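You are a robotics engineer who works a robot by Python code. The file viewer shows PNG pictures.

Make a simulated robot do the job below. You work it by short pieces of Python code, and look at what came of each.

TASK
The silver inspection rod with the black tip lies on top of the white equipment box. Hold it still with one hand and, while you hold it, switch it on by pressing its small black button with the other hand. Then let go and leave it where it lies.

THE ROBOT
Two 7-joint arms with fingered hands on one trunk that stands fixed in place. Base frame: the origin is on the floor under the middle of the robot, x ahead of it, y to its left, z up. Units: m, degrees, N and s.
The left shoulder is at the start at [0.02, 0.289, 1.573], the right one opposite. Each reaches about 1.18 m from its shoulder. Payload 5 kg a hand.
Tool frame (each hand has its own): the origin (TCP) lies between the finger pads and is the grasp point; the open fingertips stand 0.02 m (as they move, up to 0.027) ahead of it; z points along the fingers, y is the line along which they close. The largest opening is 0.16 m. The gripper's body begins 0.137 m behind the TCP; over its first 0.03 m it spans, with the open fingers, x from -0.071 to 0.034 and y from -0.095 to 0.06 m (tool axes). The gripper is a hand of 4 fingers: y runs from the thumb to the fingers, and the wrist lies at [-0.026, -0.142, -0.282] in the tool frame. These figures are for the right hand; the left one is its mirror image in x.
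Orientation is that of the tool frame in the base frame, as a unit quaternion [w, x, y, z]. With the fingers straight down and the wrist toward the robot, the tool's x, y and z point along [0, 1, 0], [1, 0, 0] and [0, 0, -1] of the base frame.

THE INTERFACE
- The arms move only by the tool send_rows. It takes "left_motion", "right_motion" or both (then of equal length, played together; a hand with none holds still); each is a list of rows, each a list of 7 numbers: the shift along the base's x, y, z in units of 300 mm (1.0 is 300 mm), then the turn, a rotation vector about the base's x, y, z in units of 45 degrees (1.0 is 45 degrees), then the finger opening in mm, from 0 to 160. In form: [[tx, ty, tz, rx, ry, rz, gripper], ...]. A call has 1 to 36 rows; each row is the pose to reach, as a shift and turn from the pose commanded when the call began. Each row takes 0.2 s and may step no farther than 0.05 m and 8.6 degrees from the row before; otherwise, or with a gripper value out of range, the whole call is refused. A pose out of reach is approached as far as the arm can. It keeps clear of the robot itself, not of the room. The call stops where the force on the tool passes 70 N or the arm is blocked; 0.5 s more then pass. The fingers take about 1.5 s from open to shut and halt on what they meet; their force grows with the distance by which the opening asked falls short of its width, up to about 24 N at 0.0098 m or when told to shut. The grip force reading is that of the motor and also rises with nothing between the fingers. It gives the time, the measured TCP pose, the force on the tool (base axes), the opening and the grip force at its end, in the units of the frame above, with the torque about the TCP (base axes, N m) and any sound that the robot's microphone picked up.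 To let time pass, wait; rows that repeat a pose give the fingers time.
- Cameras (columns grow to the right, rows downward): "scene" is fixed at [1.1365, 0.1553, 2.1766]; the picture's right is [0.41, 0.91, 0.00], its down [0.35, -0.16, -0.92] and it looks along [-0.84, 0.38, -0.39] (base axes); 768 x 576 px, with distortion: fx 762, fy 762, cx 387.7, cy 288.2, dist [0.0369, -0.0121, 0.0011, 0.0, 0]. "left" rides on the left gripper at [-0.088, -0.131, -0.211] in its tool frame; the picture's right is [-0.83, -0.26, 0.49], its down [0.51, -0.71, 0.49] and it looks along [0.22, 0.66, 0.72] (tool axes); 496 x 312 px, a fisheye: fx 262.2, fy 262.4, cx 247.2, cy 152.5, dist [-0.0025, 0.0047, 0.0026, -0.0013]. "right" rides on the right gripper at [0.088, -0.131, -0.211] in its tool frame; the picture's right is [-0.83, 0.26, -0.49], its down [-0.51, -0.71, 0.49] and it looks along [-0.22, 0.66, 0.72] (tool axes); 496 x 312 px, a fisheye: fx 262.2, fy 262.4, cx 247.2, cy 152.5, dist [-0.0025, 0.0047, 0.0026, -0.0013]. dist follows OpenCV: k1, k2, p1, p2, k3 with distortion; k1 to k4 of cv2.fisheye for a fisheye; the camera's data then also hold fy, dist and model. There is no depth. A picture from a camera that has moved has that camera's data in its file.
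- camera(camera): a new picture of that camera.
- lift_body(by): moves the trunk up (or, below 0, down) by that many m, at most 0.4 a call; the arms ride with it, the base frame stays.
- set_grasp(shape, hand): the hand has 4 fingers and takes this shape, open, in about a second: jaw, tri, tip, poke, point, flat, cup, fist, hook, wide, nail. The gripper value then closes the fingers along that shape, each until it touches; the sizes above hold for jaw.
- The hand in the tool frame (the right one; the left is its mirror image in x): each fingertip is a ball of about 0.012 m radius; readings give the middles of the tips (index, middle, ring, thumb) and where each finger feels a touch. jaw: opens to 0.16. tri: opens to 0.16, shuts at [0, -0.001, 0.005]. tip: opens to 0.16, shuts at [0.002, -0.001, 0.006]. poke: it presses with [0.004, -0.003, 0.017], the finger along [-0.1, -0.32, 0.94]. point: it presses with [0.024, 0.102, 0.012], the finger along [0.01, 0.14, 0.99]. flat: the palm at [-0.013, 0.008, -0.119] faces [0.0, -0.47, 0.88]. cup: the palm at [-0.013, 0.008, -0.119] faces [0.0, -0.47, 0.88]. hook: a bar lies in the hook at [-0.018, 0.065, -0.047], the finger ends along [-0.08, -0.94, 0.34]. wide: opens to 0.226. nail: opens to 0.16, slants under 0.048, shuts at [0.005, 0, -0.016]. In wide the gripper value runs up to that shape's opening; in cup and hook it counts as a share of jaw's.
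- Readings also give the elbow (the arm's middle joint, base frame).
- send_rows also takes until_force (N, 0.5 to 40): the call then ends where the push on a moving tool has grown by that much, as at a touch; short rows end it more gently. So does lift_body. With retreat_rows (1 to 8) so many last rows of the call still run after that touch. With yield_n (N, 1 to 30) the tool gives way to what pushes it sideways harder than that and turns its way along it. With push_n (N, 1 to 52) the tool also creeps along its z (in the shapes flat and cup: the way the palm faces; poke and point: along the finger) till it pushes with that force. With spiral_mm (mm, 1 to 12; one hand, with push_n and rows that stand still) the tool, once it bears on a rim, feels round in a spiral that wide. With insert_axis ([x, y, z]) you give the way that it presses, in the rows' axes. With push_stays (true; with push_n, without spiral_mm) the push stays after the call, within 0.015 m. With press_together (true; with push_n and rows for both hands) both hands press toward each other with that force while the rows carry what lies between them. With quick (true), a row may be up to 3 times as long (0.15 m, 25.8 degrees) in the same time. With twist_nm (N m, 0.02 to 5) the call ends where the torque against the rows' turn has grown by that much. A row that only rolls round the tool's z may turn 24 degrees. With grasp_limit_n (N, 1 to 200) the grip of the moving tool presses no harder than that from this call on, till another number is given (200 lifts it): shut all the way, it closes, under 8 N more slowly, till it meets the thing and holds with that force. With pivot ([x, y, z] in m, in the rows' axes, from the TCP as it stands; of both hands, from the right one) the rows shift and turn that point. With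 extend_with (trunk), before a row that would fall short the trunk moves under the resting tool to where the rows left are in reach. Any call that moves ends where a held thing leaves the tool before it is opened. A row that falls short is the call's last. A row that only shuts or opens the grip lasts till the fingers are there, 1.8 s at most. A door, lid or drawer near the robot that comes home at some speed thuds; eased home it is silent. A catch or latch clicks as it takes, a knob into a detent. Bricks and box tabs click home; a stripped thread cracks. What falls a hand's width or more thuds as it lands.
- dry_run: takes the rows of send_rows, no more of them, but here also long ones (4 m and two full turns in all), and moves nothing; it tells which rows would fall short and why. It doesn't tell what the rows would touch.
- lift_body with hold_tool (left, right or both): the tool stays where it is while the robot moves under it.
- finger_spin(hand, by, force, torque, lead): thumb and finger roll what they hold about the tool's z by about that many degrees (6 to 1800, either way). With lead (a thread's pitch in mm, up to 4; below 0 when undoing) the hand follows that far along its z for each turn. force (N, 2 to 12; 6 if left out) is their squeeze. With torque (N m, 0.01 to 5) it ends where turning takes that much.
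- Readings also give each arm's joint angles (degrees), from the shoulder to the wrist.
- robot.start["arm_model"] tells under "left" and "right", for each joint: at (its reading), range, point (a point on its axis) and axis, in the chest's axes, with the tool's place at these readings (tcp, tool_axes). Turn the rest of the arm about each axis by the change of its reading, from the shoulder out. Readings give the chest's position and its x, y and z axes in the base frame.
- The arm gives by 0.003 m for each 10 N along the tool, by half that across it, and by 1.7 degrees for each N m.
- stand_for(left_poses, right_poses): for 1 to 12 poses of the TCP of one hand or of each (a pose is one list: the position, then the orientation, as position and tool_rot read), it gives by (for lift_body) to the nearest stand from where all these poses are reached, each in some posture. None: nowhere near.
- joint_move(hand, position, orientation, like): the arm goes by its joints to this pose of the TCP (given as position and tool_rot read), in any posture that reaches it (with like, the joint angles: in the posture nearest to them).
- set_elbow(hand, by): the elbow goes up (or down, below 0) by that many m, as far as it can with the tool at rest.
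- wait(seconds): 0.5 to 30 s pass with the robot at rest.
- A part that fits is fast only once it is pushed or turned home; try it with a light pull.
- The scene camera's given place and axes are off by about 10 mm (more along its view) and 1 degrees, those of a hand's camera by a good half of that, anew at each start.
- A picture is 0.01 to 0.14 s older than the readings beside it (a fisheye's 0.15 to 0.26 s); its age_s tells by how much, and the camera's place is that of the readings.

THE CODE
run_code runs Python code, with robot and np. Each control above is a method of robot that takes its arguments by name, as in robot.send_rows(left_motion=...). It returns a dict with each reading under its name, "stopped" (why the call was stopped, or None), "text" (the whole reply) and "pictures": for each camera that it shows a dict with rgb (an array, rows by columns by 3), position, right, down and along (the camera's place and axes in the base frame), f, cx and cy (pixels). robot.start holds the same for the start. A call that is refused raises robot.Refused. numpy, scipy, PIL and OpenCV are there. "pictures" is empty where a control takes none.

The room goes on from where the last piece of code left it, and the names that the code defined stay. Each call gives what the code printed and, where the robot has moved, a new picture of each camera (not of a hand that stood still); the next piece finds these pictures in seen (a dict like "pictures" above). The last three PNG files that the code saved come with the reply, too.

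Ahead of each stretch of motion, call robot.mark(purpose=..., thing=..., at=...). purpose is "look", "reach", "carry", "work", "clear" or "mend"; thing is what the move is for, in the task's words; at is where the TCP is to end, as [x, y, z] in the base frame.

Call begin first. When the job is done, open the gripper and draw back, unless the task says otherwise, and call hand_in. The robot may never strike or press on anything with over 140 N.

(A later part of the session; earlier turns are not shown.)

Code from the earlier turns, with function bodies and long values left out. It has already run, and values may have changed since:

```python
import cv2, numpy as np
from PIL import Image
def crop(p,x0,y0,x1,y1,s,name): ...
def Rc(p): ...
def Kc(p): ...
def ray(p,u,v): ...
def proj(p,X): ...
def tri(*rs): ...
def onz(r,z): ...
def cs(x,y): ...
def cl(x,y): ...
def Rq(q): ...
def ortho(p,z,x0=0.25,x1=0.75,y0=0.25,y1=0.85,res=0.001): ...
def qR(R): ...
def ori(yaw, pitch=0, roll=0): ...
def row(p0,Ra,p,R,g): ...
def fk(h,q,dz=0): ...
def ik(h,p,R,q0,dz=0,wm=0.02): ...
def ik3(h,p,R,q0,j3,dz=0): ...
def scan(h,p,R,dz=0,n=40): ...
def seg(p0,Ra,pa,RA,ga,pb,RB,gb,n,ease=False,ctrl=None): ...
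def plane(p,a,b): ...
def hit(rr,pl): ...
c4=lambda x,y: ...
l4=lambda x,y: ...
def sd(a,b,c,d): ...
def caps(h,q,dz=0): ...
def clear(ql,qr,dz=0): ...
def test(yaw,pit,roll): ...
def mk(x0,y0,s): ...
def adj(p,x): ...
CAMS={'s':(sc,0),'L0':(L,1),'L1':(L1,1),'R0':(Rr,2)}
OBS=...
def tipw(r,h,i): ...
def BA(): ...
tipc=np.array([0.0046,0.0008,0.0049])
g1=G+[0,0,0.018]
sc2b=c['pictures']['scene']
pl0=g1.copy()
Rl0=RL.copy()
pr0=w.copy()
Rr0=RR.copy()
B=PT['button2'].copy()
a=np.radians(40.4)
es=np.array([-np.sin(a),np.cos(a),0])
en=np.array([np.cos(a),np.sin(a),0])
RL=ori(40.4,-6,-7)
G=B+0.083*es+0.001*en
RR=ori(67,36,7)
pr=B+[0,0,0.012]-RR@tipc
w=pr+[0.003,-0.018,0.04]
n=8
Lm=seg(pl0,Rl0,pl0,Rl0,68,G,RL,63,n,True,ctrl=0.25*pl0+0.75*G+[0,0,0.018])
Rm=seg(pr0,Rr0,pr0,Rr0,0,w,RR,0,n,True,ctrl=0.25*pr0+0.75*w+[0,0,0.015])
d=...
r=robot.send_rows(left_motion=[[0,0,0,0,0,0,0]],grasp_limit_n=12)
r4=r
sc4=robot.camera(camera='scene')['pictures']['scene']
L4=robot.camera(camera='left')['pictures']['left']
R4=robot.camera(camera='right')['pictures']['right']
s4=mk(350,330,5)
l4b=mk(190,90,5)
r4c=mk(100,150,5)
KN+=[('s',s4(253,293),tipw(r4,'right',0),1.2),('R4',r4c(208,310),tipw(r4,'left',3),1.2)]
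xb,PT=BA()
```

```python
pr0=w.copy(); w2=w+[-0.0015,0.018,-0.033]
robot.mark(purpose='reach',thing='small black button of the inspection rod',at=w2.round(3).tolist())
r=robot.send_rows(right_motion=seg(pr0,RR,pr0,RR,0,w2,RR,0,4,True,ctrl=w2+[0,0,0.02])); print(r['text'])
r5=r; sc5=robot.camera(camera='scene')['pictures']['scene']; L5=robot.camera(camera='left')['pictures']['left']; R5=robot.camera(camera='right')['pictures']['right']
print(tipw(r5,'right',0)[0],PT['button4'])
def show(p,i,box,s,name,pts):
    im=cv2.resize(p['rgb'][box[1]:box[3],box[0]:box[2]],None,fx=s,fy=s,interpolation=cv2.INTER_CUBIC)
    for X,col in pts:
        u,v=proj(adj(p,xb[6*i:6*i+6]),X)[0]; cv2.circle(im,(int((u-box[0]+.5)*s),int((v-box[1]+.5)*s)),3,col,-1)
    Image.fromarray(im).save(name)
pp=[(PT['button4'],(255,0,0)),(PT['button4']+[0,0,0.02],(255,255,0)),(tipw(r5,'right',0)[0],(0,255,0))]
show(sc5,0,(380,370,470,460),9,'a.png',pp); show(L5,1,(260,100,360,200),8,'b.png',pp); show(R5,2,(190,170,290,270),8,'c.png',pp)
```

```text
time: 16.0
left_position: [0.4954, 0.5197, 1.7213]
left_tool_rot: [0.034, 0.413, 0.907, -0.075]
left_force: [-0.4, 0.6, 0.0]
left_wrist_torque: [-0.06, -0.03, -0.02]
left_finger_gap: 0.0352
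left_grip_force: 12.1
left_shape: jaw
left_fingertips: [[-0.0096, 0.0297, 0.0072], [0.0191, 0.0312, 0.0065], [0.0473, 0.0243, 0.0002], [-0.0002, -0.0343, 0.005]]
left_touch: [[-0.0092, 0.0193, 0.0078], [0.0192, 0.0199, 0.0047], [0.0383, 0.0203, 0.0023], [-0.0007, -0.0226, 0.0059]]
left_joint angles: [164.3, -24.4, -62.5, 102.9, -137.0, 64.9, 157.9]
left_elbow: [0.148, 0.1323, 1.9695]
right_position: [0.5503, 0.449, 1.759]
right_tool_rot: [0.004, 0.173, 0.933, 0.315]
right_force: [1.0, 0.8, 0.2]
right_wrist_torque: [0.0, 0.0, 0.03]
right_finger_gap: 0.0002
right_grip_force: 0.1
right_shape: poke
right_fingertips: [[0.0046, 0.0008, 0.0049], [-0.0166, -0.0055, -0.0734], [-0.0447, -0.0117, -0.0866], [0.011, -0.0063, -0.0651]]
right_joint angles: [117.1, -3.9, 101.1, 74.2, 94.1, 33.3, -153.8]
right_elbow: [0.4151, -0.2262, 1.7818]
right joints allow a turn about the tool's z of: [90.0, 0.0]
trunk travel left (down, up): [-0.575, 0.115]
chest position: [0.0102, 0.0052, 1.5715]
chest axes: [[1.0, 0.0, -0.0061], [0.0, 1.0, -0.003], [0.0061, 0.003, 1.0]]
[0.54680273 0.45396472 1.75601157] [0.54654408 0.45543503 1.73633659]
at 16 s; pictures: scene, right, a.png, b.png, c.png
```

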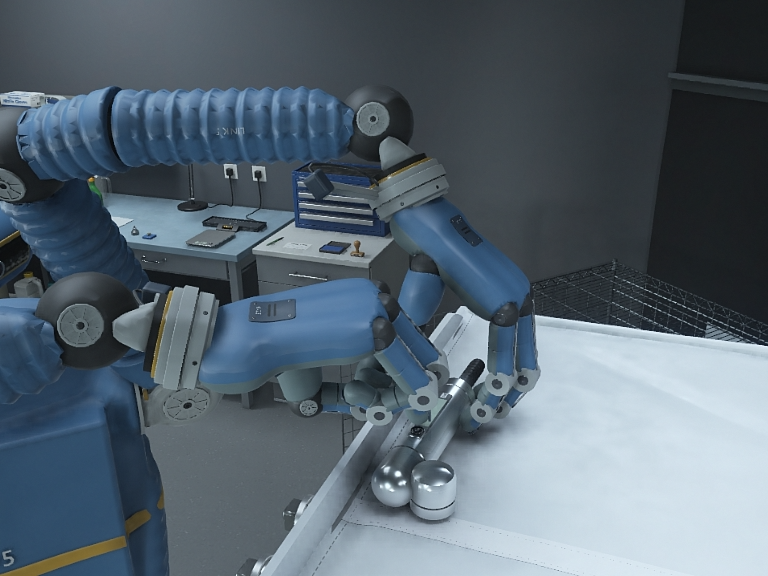

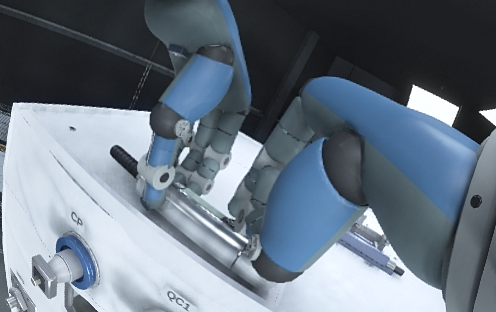

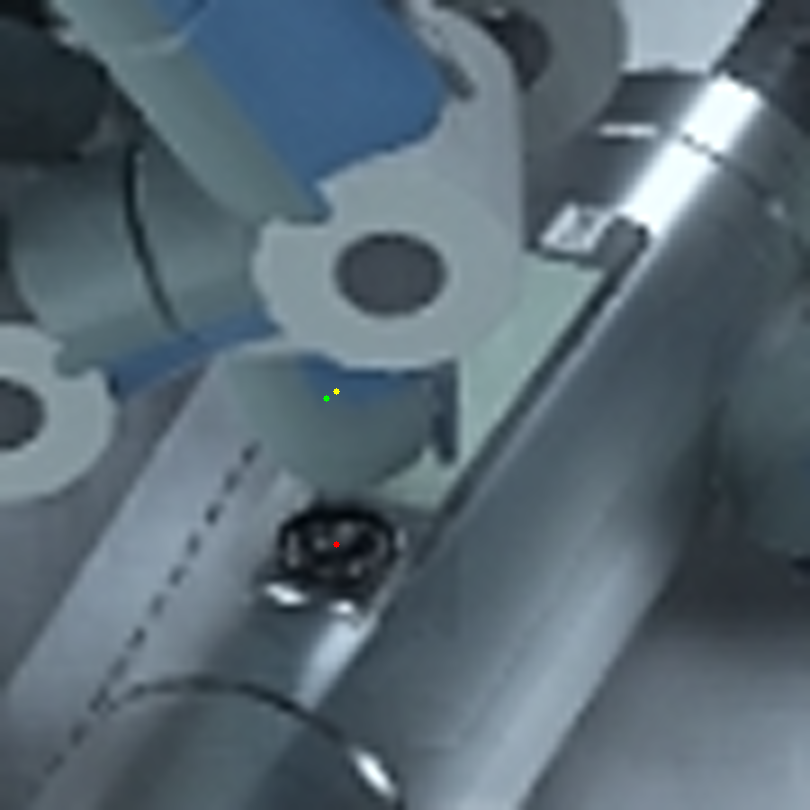

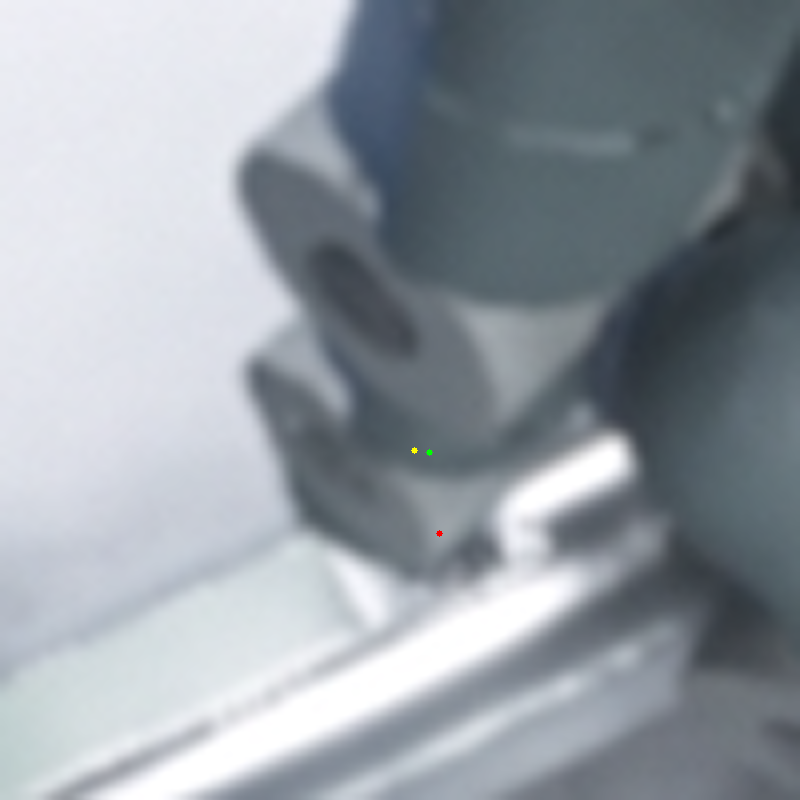

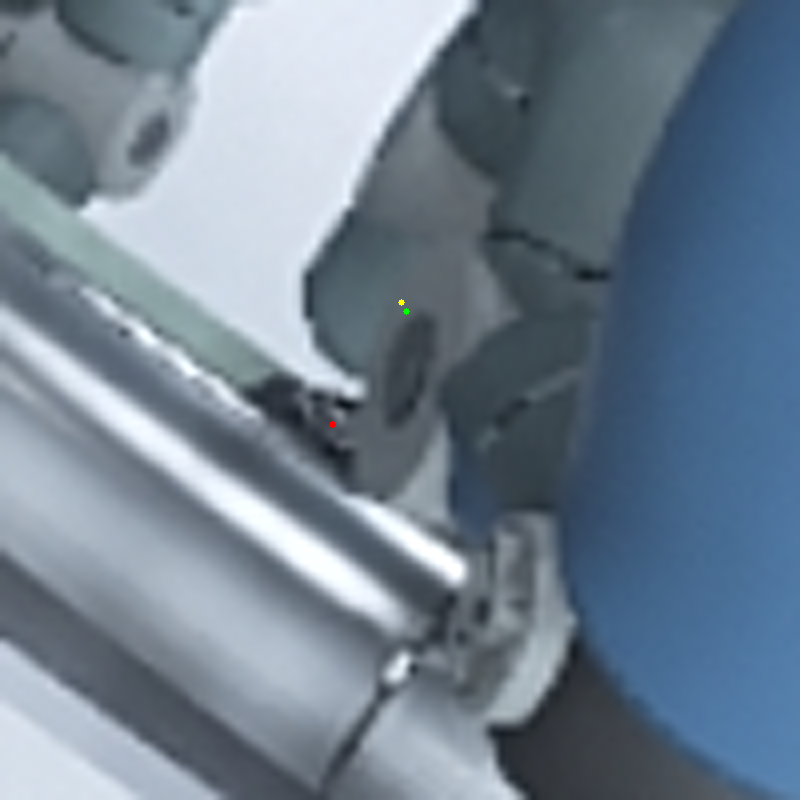

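```python
robot.mark(purpose='work',thing='press the small black button of the inspection rod',at=(w2+[0,0,-0.012]).round(3).tolist())
zs=[0.003,0.0055]+[0.0055+0.0015*i for i in range(1,10)]
r=robot.send_rows(right_motion=[[0,0,-z/0.3,0,0,0,0] for z in zs],until_force=6); print(r['text'])
r6=r; sc6=robot.camera(camera='scene')['pictures']['scene']; L6=robot.camera(camera='left')['pictures']['left']; R6=robot.camera(camera='right')['pictures']['right']
print(tipw(r6,'right',0)[0])
crop(sc6,380,370,470,460,9,'a.png'); crop(L6,220,110,360,230,7,'b.png'); crop(R6,160,160,290,270,7,'c.png')
```

```text
time: 18.7
left_position: [0.4955, 0.5197, 1.7213]
left_tool_rot: [0.034, 0.413, 0.907, -0.074]
left_force: [-1.1, 0.6, 0.5]
left_wrist_torque: [-0.03, -0.05, 0.0]
left_finger_gap: 0.0352
left_grip_force: 12.3
left_shape: jaw
left_fingertips: [[-0.0112, 0.0289, 0.0067], [0.0191, 0.0312, 0.0065], [0.0489, 0.0241, 0.0004], [-0.0002, -0.0343, 0.005]]
left_touch: [[-0.01, 0.0195, 0.0086], [0.0192, 0.0193, 0.0051], [0.0378, 0.0195, 0.0023], [0.0003, -0.0231, 0.0062]]
left_joint angles: [164.3, -24.4, -62.5, 102.8, -137.0, 64.8, 157.9]
left_elbow: [0.148, 0.1323, 1.9695]
right_position: [0.5496, 0.4497, 1.7483]
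right_tool_rot: [0.001, 0.173, 0.932, 0.318]
right_force: [-0.5, 0.3, 3.2]
right_wrist_torque: [0.03, 0.05, 0.01]
right_finger_gap: 0.0002
right_grip_force: 0.1
right_shape: poke
right_fingertips: [[0.0046, 0.0008, 0.0049], [-0.0166, -0.0055, -0.0734], [-0.0447, -0.0117, -0.0866], [0.011, -0.0045, -0.0638]]
right_touch: [[0.004, -0.0052, 0.0124], -, -, -]
right_joint angles: [116.5, -3.4, 100.3, 75.6, 92.8, 32.1, -152.3]
right_elbow: [0.4127, -0.2303, 1.7802]
right joints allow a turn about the tool's z of: [90.0, 0.0]
trunk travel left (down, up): [-0.575, 0.115]
chest position: [0.0098, 0.0049, 1.5715]
chest axes: [[1.0, 0.0, -0.0059], [0.0, 1.0, -0.0029], [0.0059, 0.0029, 1.0]]
heard: click
stopped in row 11 (right hand): the force on the tool changed by as much as was asked; the commanded pose now lies on the row's line, as far along as the tool got
[0.54608144 0.45468075 1.74536369]
at 19 s; pictures: scene, right, a.png, b.png, c.png
```

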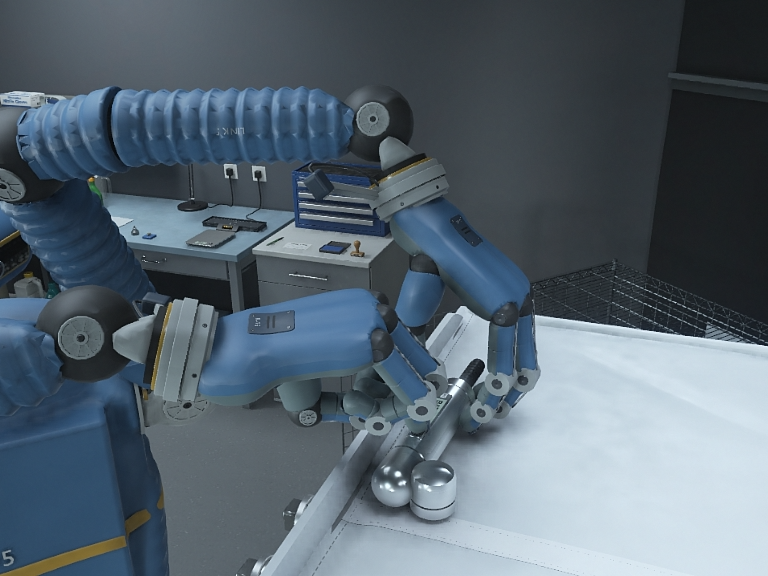

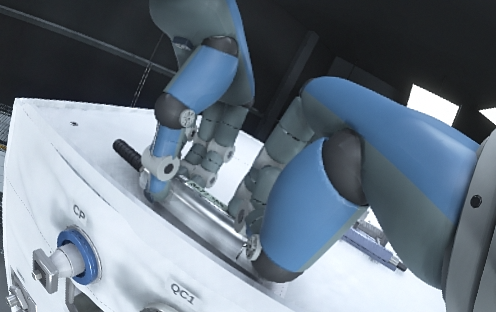

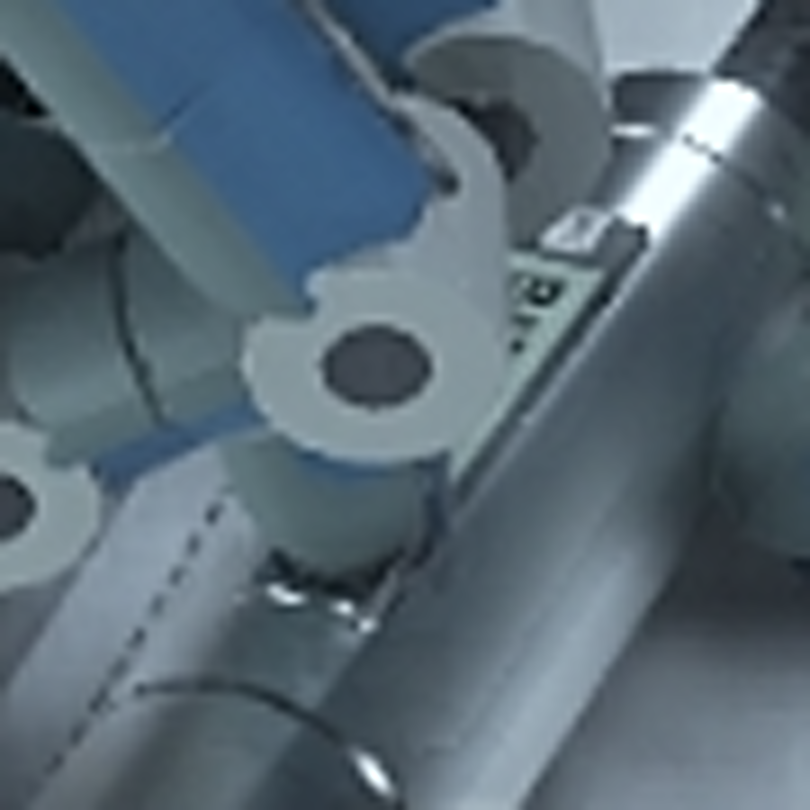

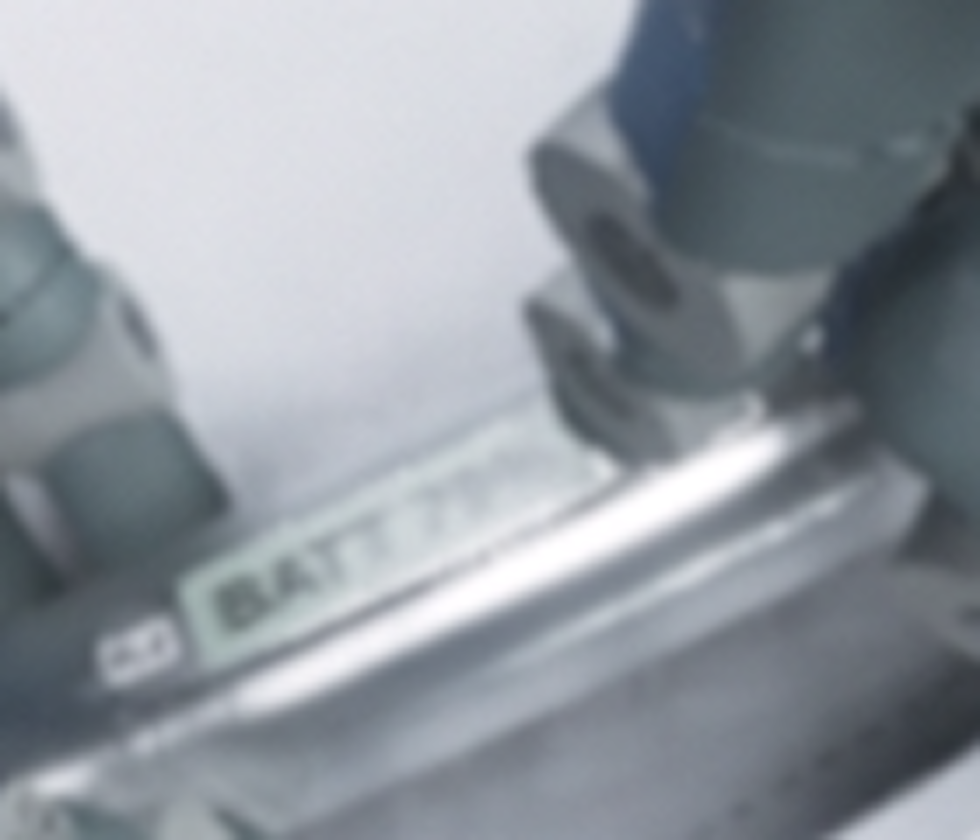

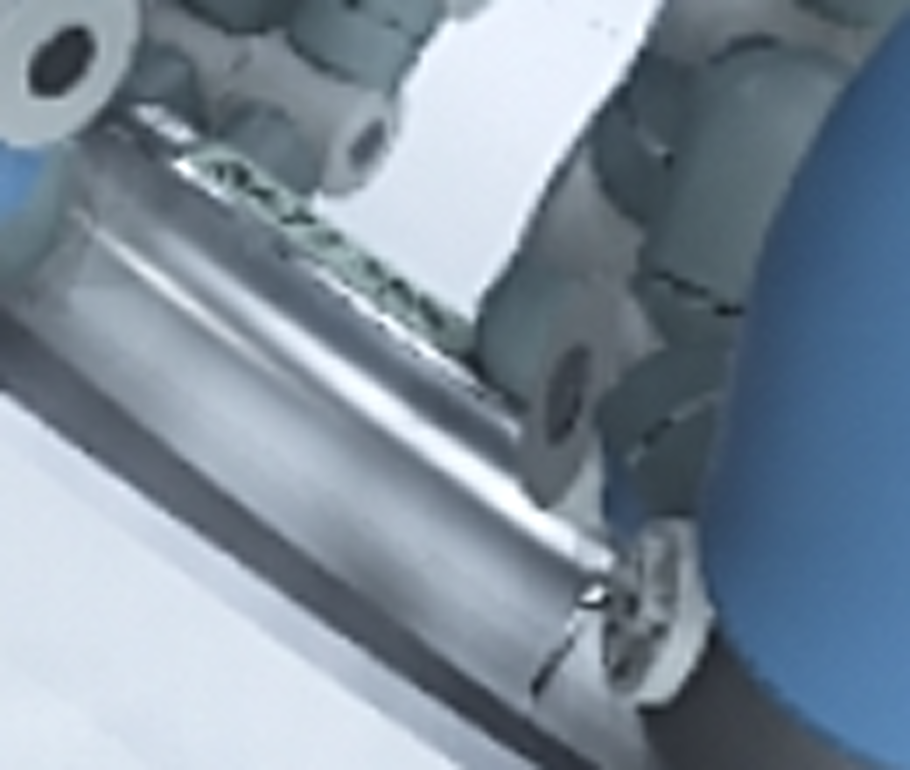

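```python
pr0=np.array(r6['right_position']); w3=pr0+[0.02,-0.13,0.11]
Rm=seg(pr0,RR,pr0,RR,0,w3,RR,0,8,True,ctrl=pr0+[0,0,0.08])
d=robot.dry_run(right_motion=Rm); print(d['text'])
if 'every row is in reach' in d['text']:
    robot.mark(purpose='clear',thing='small black button of the inspection rod',at=w3.round(3).tolist())
    r=robot.send_rows(right_motion=Rm); print(r['text'])
    sc7=robot.camera(camera='scene')['pictures']['scene']; L7=robot.camera(camera='left')['pictures']['left']
    crop(sc7,380,370,470,460,9,'a.png'); crop(L7,220,110,360,230,7,'b.png')
```

```text
every row is in reach
right fingertips at the last pose, as now bent (base frame): [[0.565, 0.325, 1.854], [0.574, 0.267, 1.911], [0.598, 0.246, 1.916], [0.55, 0.282, 1.907]]
time: 20.8
left_position: [0.4941, 0.5196, 1.7218]
left_tool_rot: [0.034, 0.413, 0.907, -0.075]
left_force: [-0.1, -1.6, 0.9]
left_wrist_torque: [-0.04, 0.0, 0.0]
left_finger_gap: 0.0352
left_grip_force: 11.6
left_shape: jaw
left_fingertips: [[-0.0112, 0.0289, 0.0067], [0.0191, 0.0312, 0.0065], [0.0489, 0.0241, 0.0004], [-0.0002, -0.0343, 0.005]]
left_touch: [[-0.0092, 0.0199, 0.0088], [0.0189, 0.0202, 0.0049], [0.038, 0.0192, 0.0025], [0.0001, -0.0231, 0.0064]]
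left_joint angles: [164.3, -24.2, -62.5, 102.9, -137.0, 64.8, 157.8]
left_elbow: [0.1509, 0.1332, 1.9765]
right_position: [0.5693, 0.3211, 1.8581]
right_tool_rot: [0.002, 0.173, 0.933, 0.317]
right_force: [0.4, -0.3, 0.5]
right_wrist_torque: [0.0, 0.02, 0.04]
right_finger_gap: 0.0002
right_grip_force: 0.0
right_shape: poke
right_fingertips: [[0.0046, 0.0008, 0.0049], [-0.0166, -0.0055, -0.0734], [-0.0447, -0.0117, -0.0866], [0.0112, -0.006, -0.0635]]
right_joint angles: [117.9, 6.9, 110.7, 75.6, 104.2, 44.7, -165.0]
right_elbow: [0.4107, -0.3119, 1.7935]
right joints allow a turn about the tool's z of: [110.0, 0.0]
trunk travel left (down, up): [-0.575, 0.115]
chest position: [0.0097, 0.0026, 1.5732]
chest axes: [[1.0, 0.0, -0.0063], [0.0, 1.0, -0.0016], [0.0063, 0.0016, 1.0]]
at 21 s; pictures: scene, right, a.png, b.png
```

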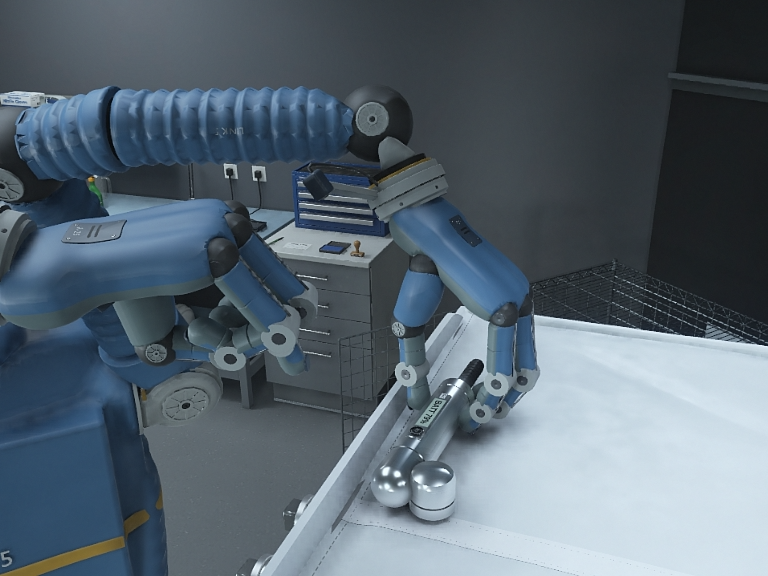

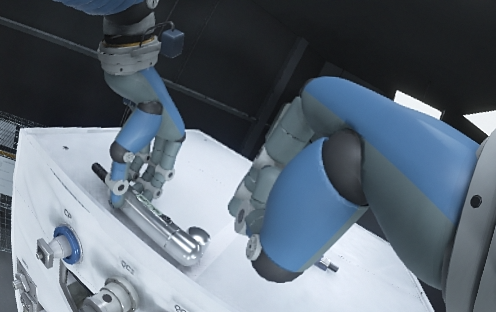

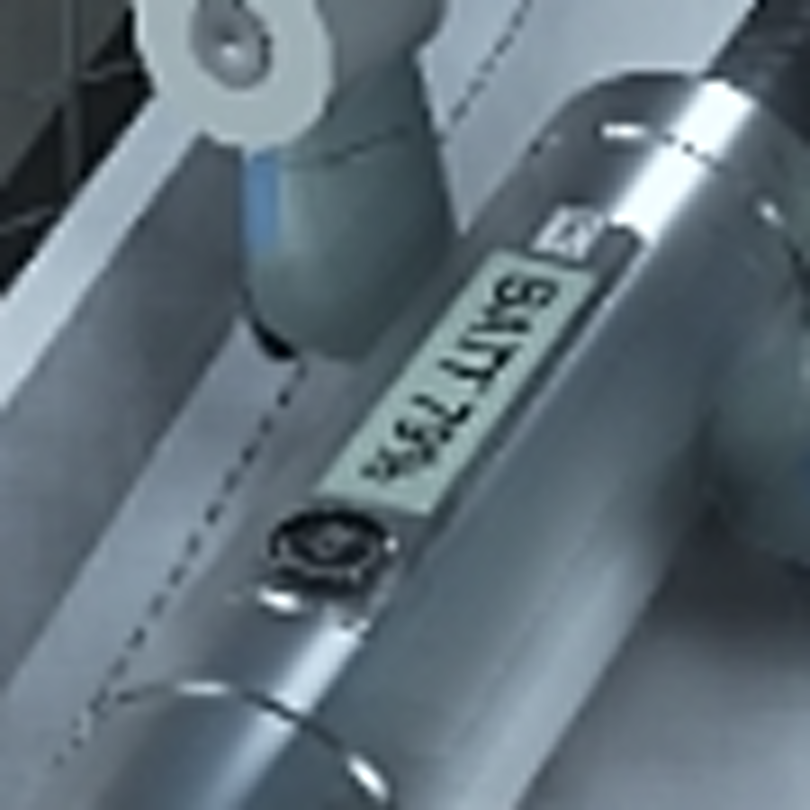

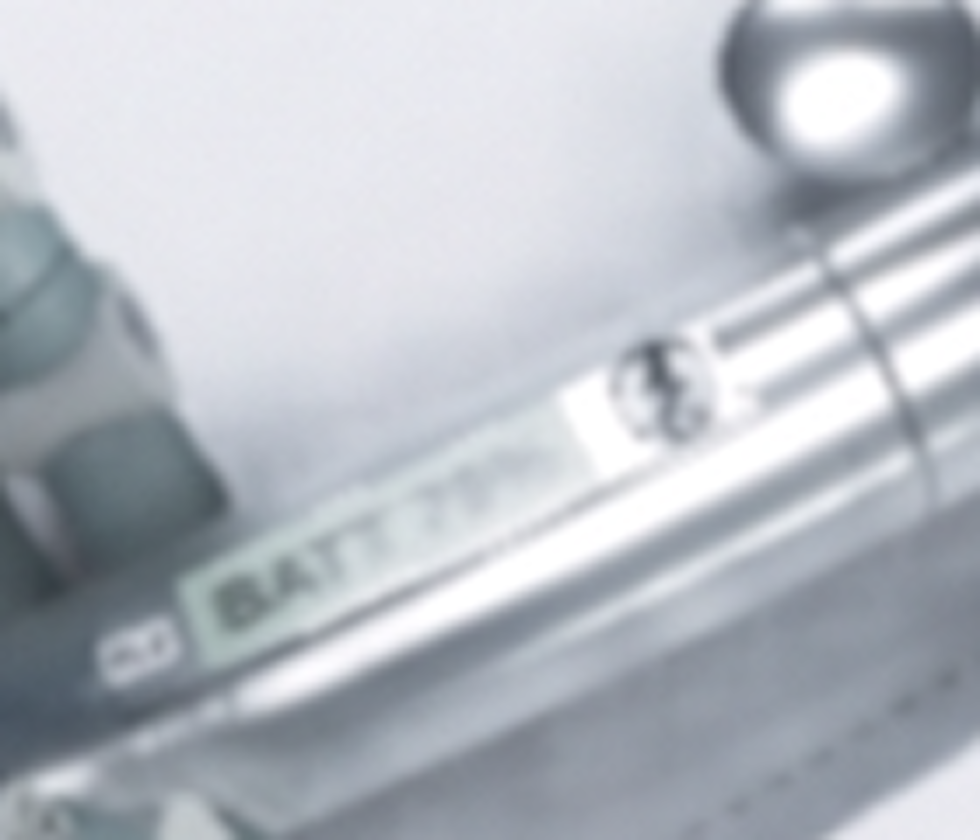

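```python
up=G+[-0.015,0.04,0.14]
Lm=[[0,0,0,0,0,0,64]]+seg(G,RL,G,RL,64,up,RL,64,8,True,ctrl=G+[0,0,0.09])
for i,x in enumerate(Lm):
    if i>3: x[6]=64+12*(i-3)
d=robot.dry_run(left_motion=Lm); print(d['text'])
if 'every row is in reach' in d['text']:
    robot.mark(purpose='clear',thing='silver inspection rod',at=up.round(3).tolist())
    r=robot.send_rows(left_motion=Lm); print(r['text'])
    sc8=robot.camera(camera='scene')['pictures']['scene']
    Image.fromarray(cv2.resize(np.hstack([sc2b['rgb'][340:530,360:510],sc8['rgb'][340:530,360:510]]),None,fx=4.5,fy=4.5,interpolation=cv2.INTER_CUBIC)).save('a.png')
```

```text
every row is in reach
left fingertips at the last pose, as now bent (base frame): [[0.509, 0.57, 1.852], [0.49, 0.593, 1.85], [0.465, 0.611, 1.853], [0.454, 0.536, 1.86]]
time: 24.3
left_position: [0.4783, 0.5609, 1.861]
left_tool_rot: [0.034, 0.413, 0.907, -0.074]
left_force: [0.4, -0.2, 0.5]
left_wrist_torque: [0.02, 0.03, 0.01]
left_finger_gap: 0.1262
left_grip_force: 0.1
left_shape: jaw
left_fingertips: [[-0.0117, 0.0738, 0.0069], [0.0201, 0.073, 0.0074], [0.0491, 0.0754, -0.0005], [-0.0001, -0.0757, 0.005]]
left_joint angles: [153.2, -18.1, -86.8, 79.4, -128.1, 89.6, 154.6]
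left_elbow: [0.2189, 0.1851, 1.9655]
right_position: [0.5695, 0.3208, 1.8583]
right_tool_rot: [0.003, 0.173, 0.933, 0.315]
right_force: [0.4, 0.1, 0.0]
right_wrist_torque: [0.01, -0.01, 0.01]
right_finger_gap: 0.0002
right_grip_force: 0.1
right_shape: poke
right_fingertips: [[0.0046, 0.0008, 0.0049], [-0.0166, -0.0055, -0.0734], [-0.0447, -0.0117, -0.0866], [0.0112, -0.006, -0.0635]]
right_joint angles: [118.0, 7.0, 110.8, 75.6, 104.3, 45.0, -165.1]
right_elbow: [0.4107, -0.3119, 1.7935]
left joints allow a turn about the tool's z of: [100.0, -20.0]
trunk travel left (down, up): [-0.575, 0.115]
chest position: [0.0083, 0.0042, 1.5728]
chest axes: [[1.0, 0.0, -0.0063], [0.0, 1.0, -0.0025], [0.0063, 0.0025, 1.0]]
at 24 s; pictures: scene, left, a.png
```

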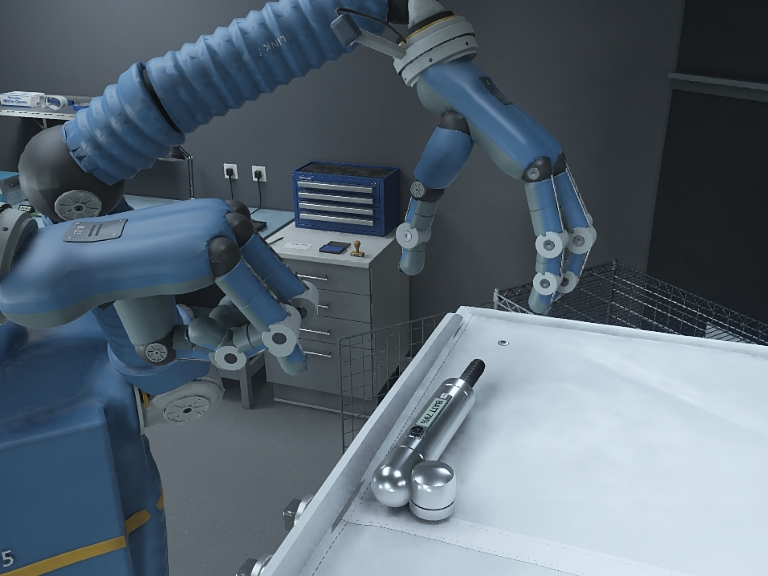

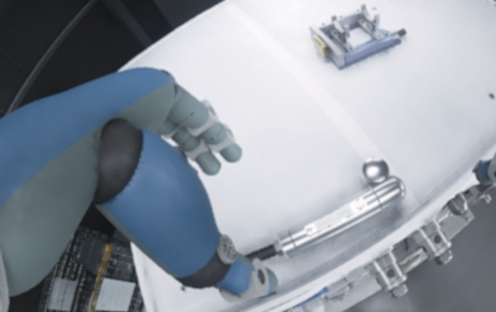

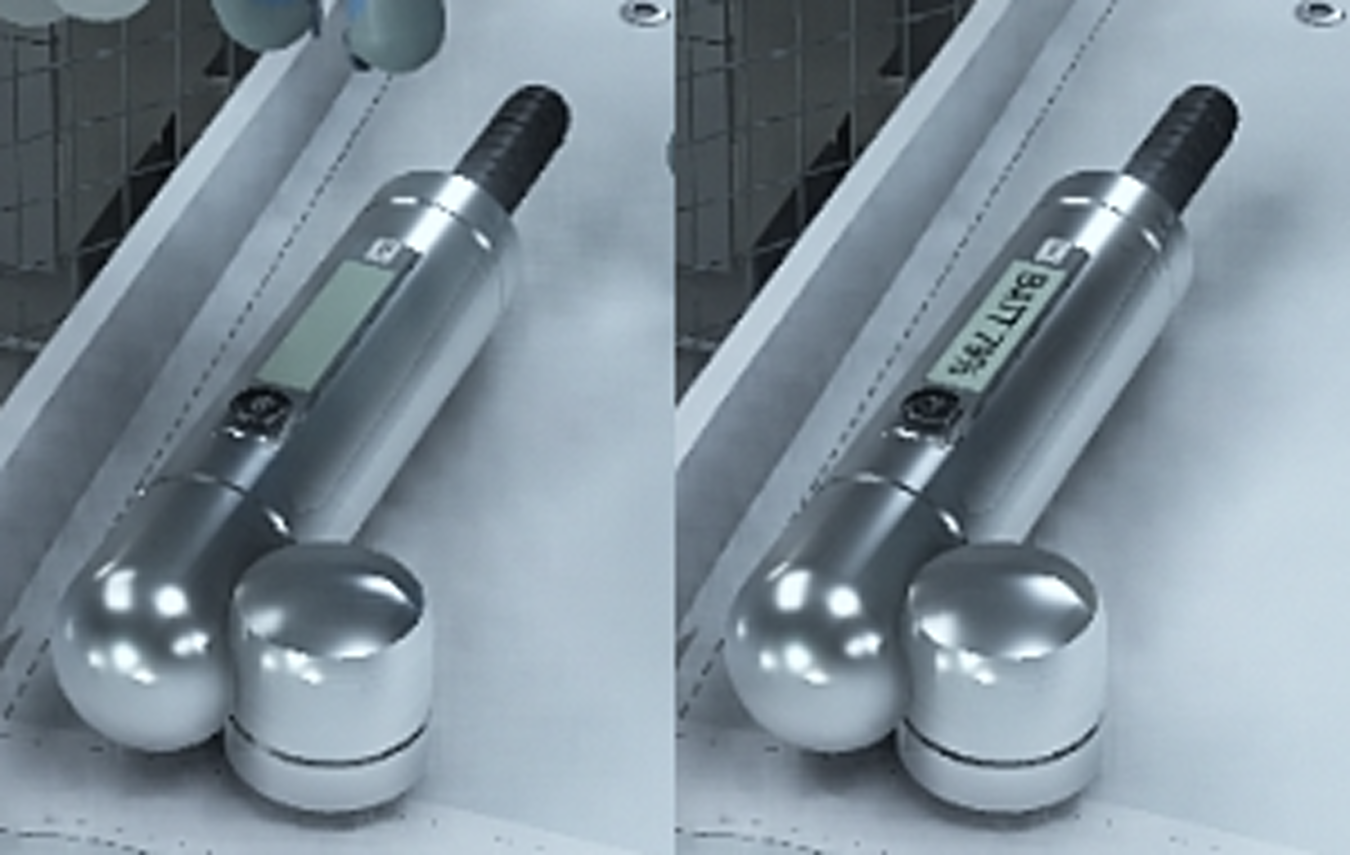

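Request:
hand_in()

```text
Handed in.
```

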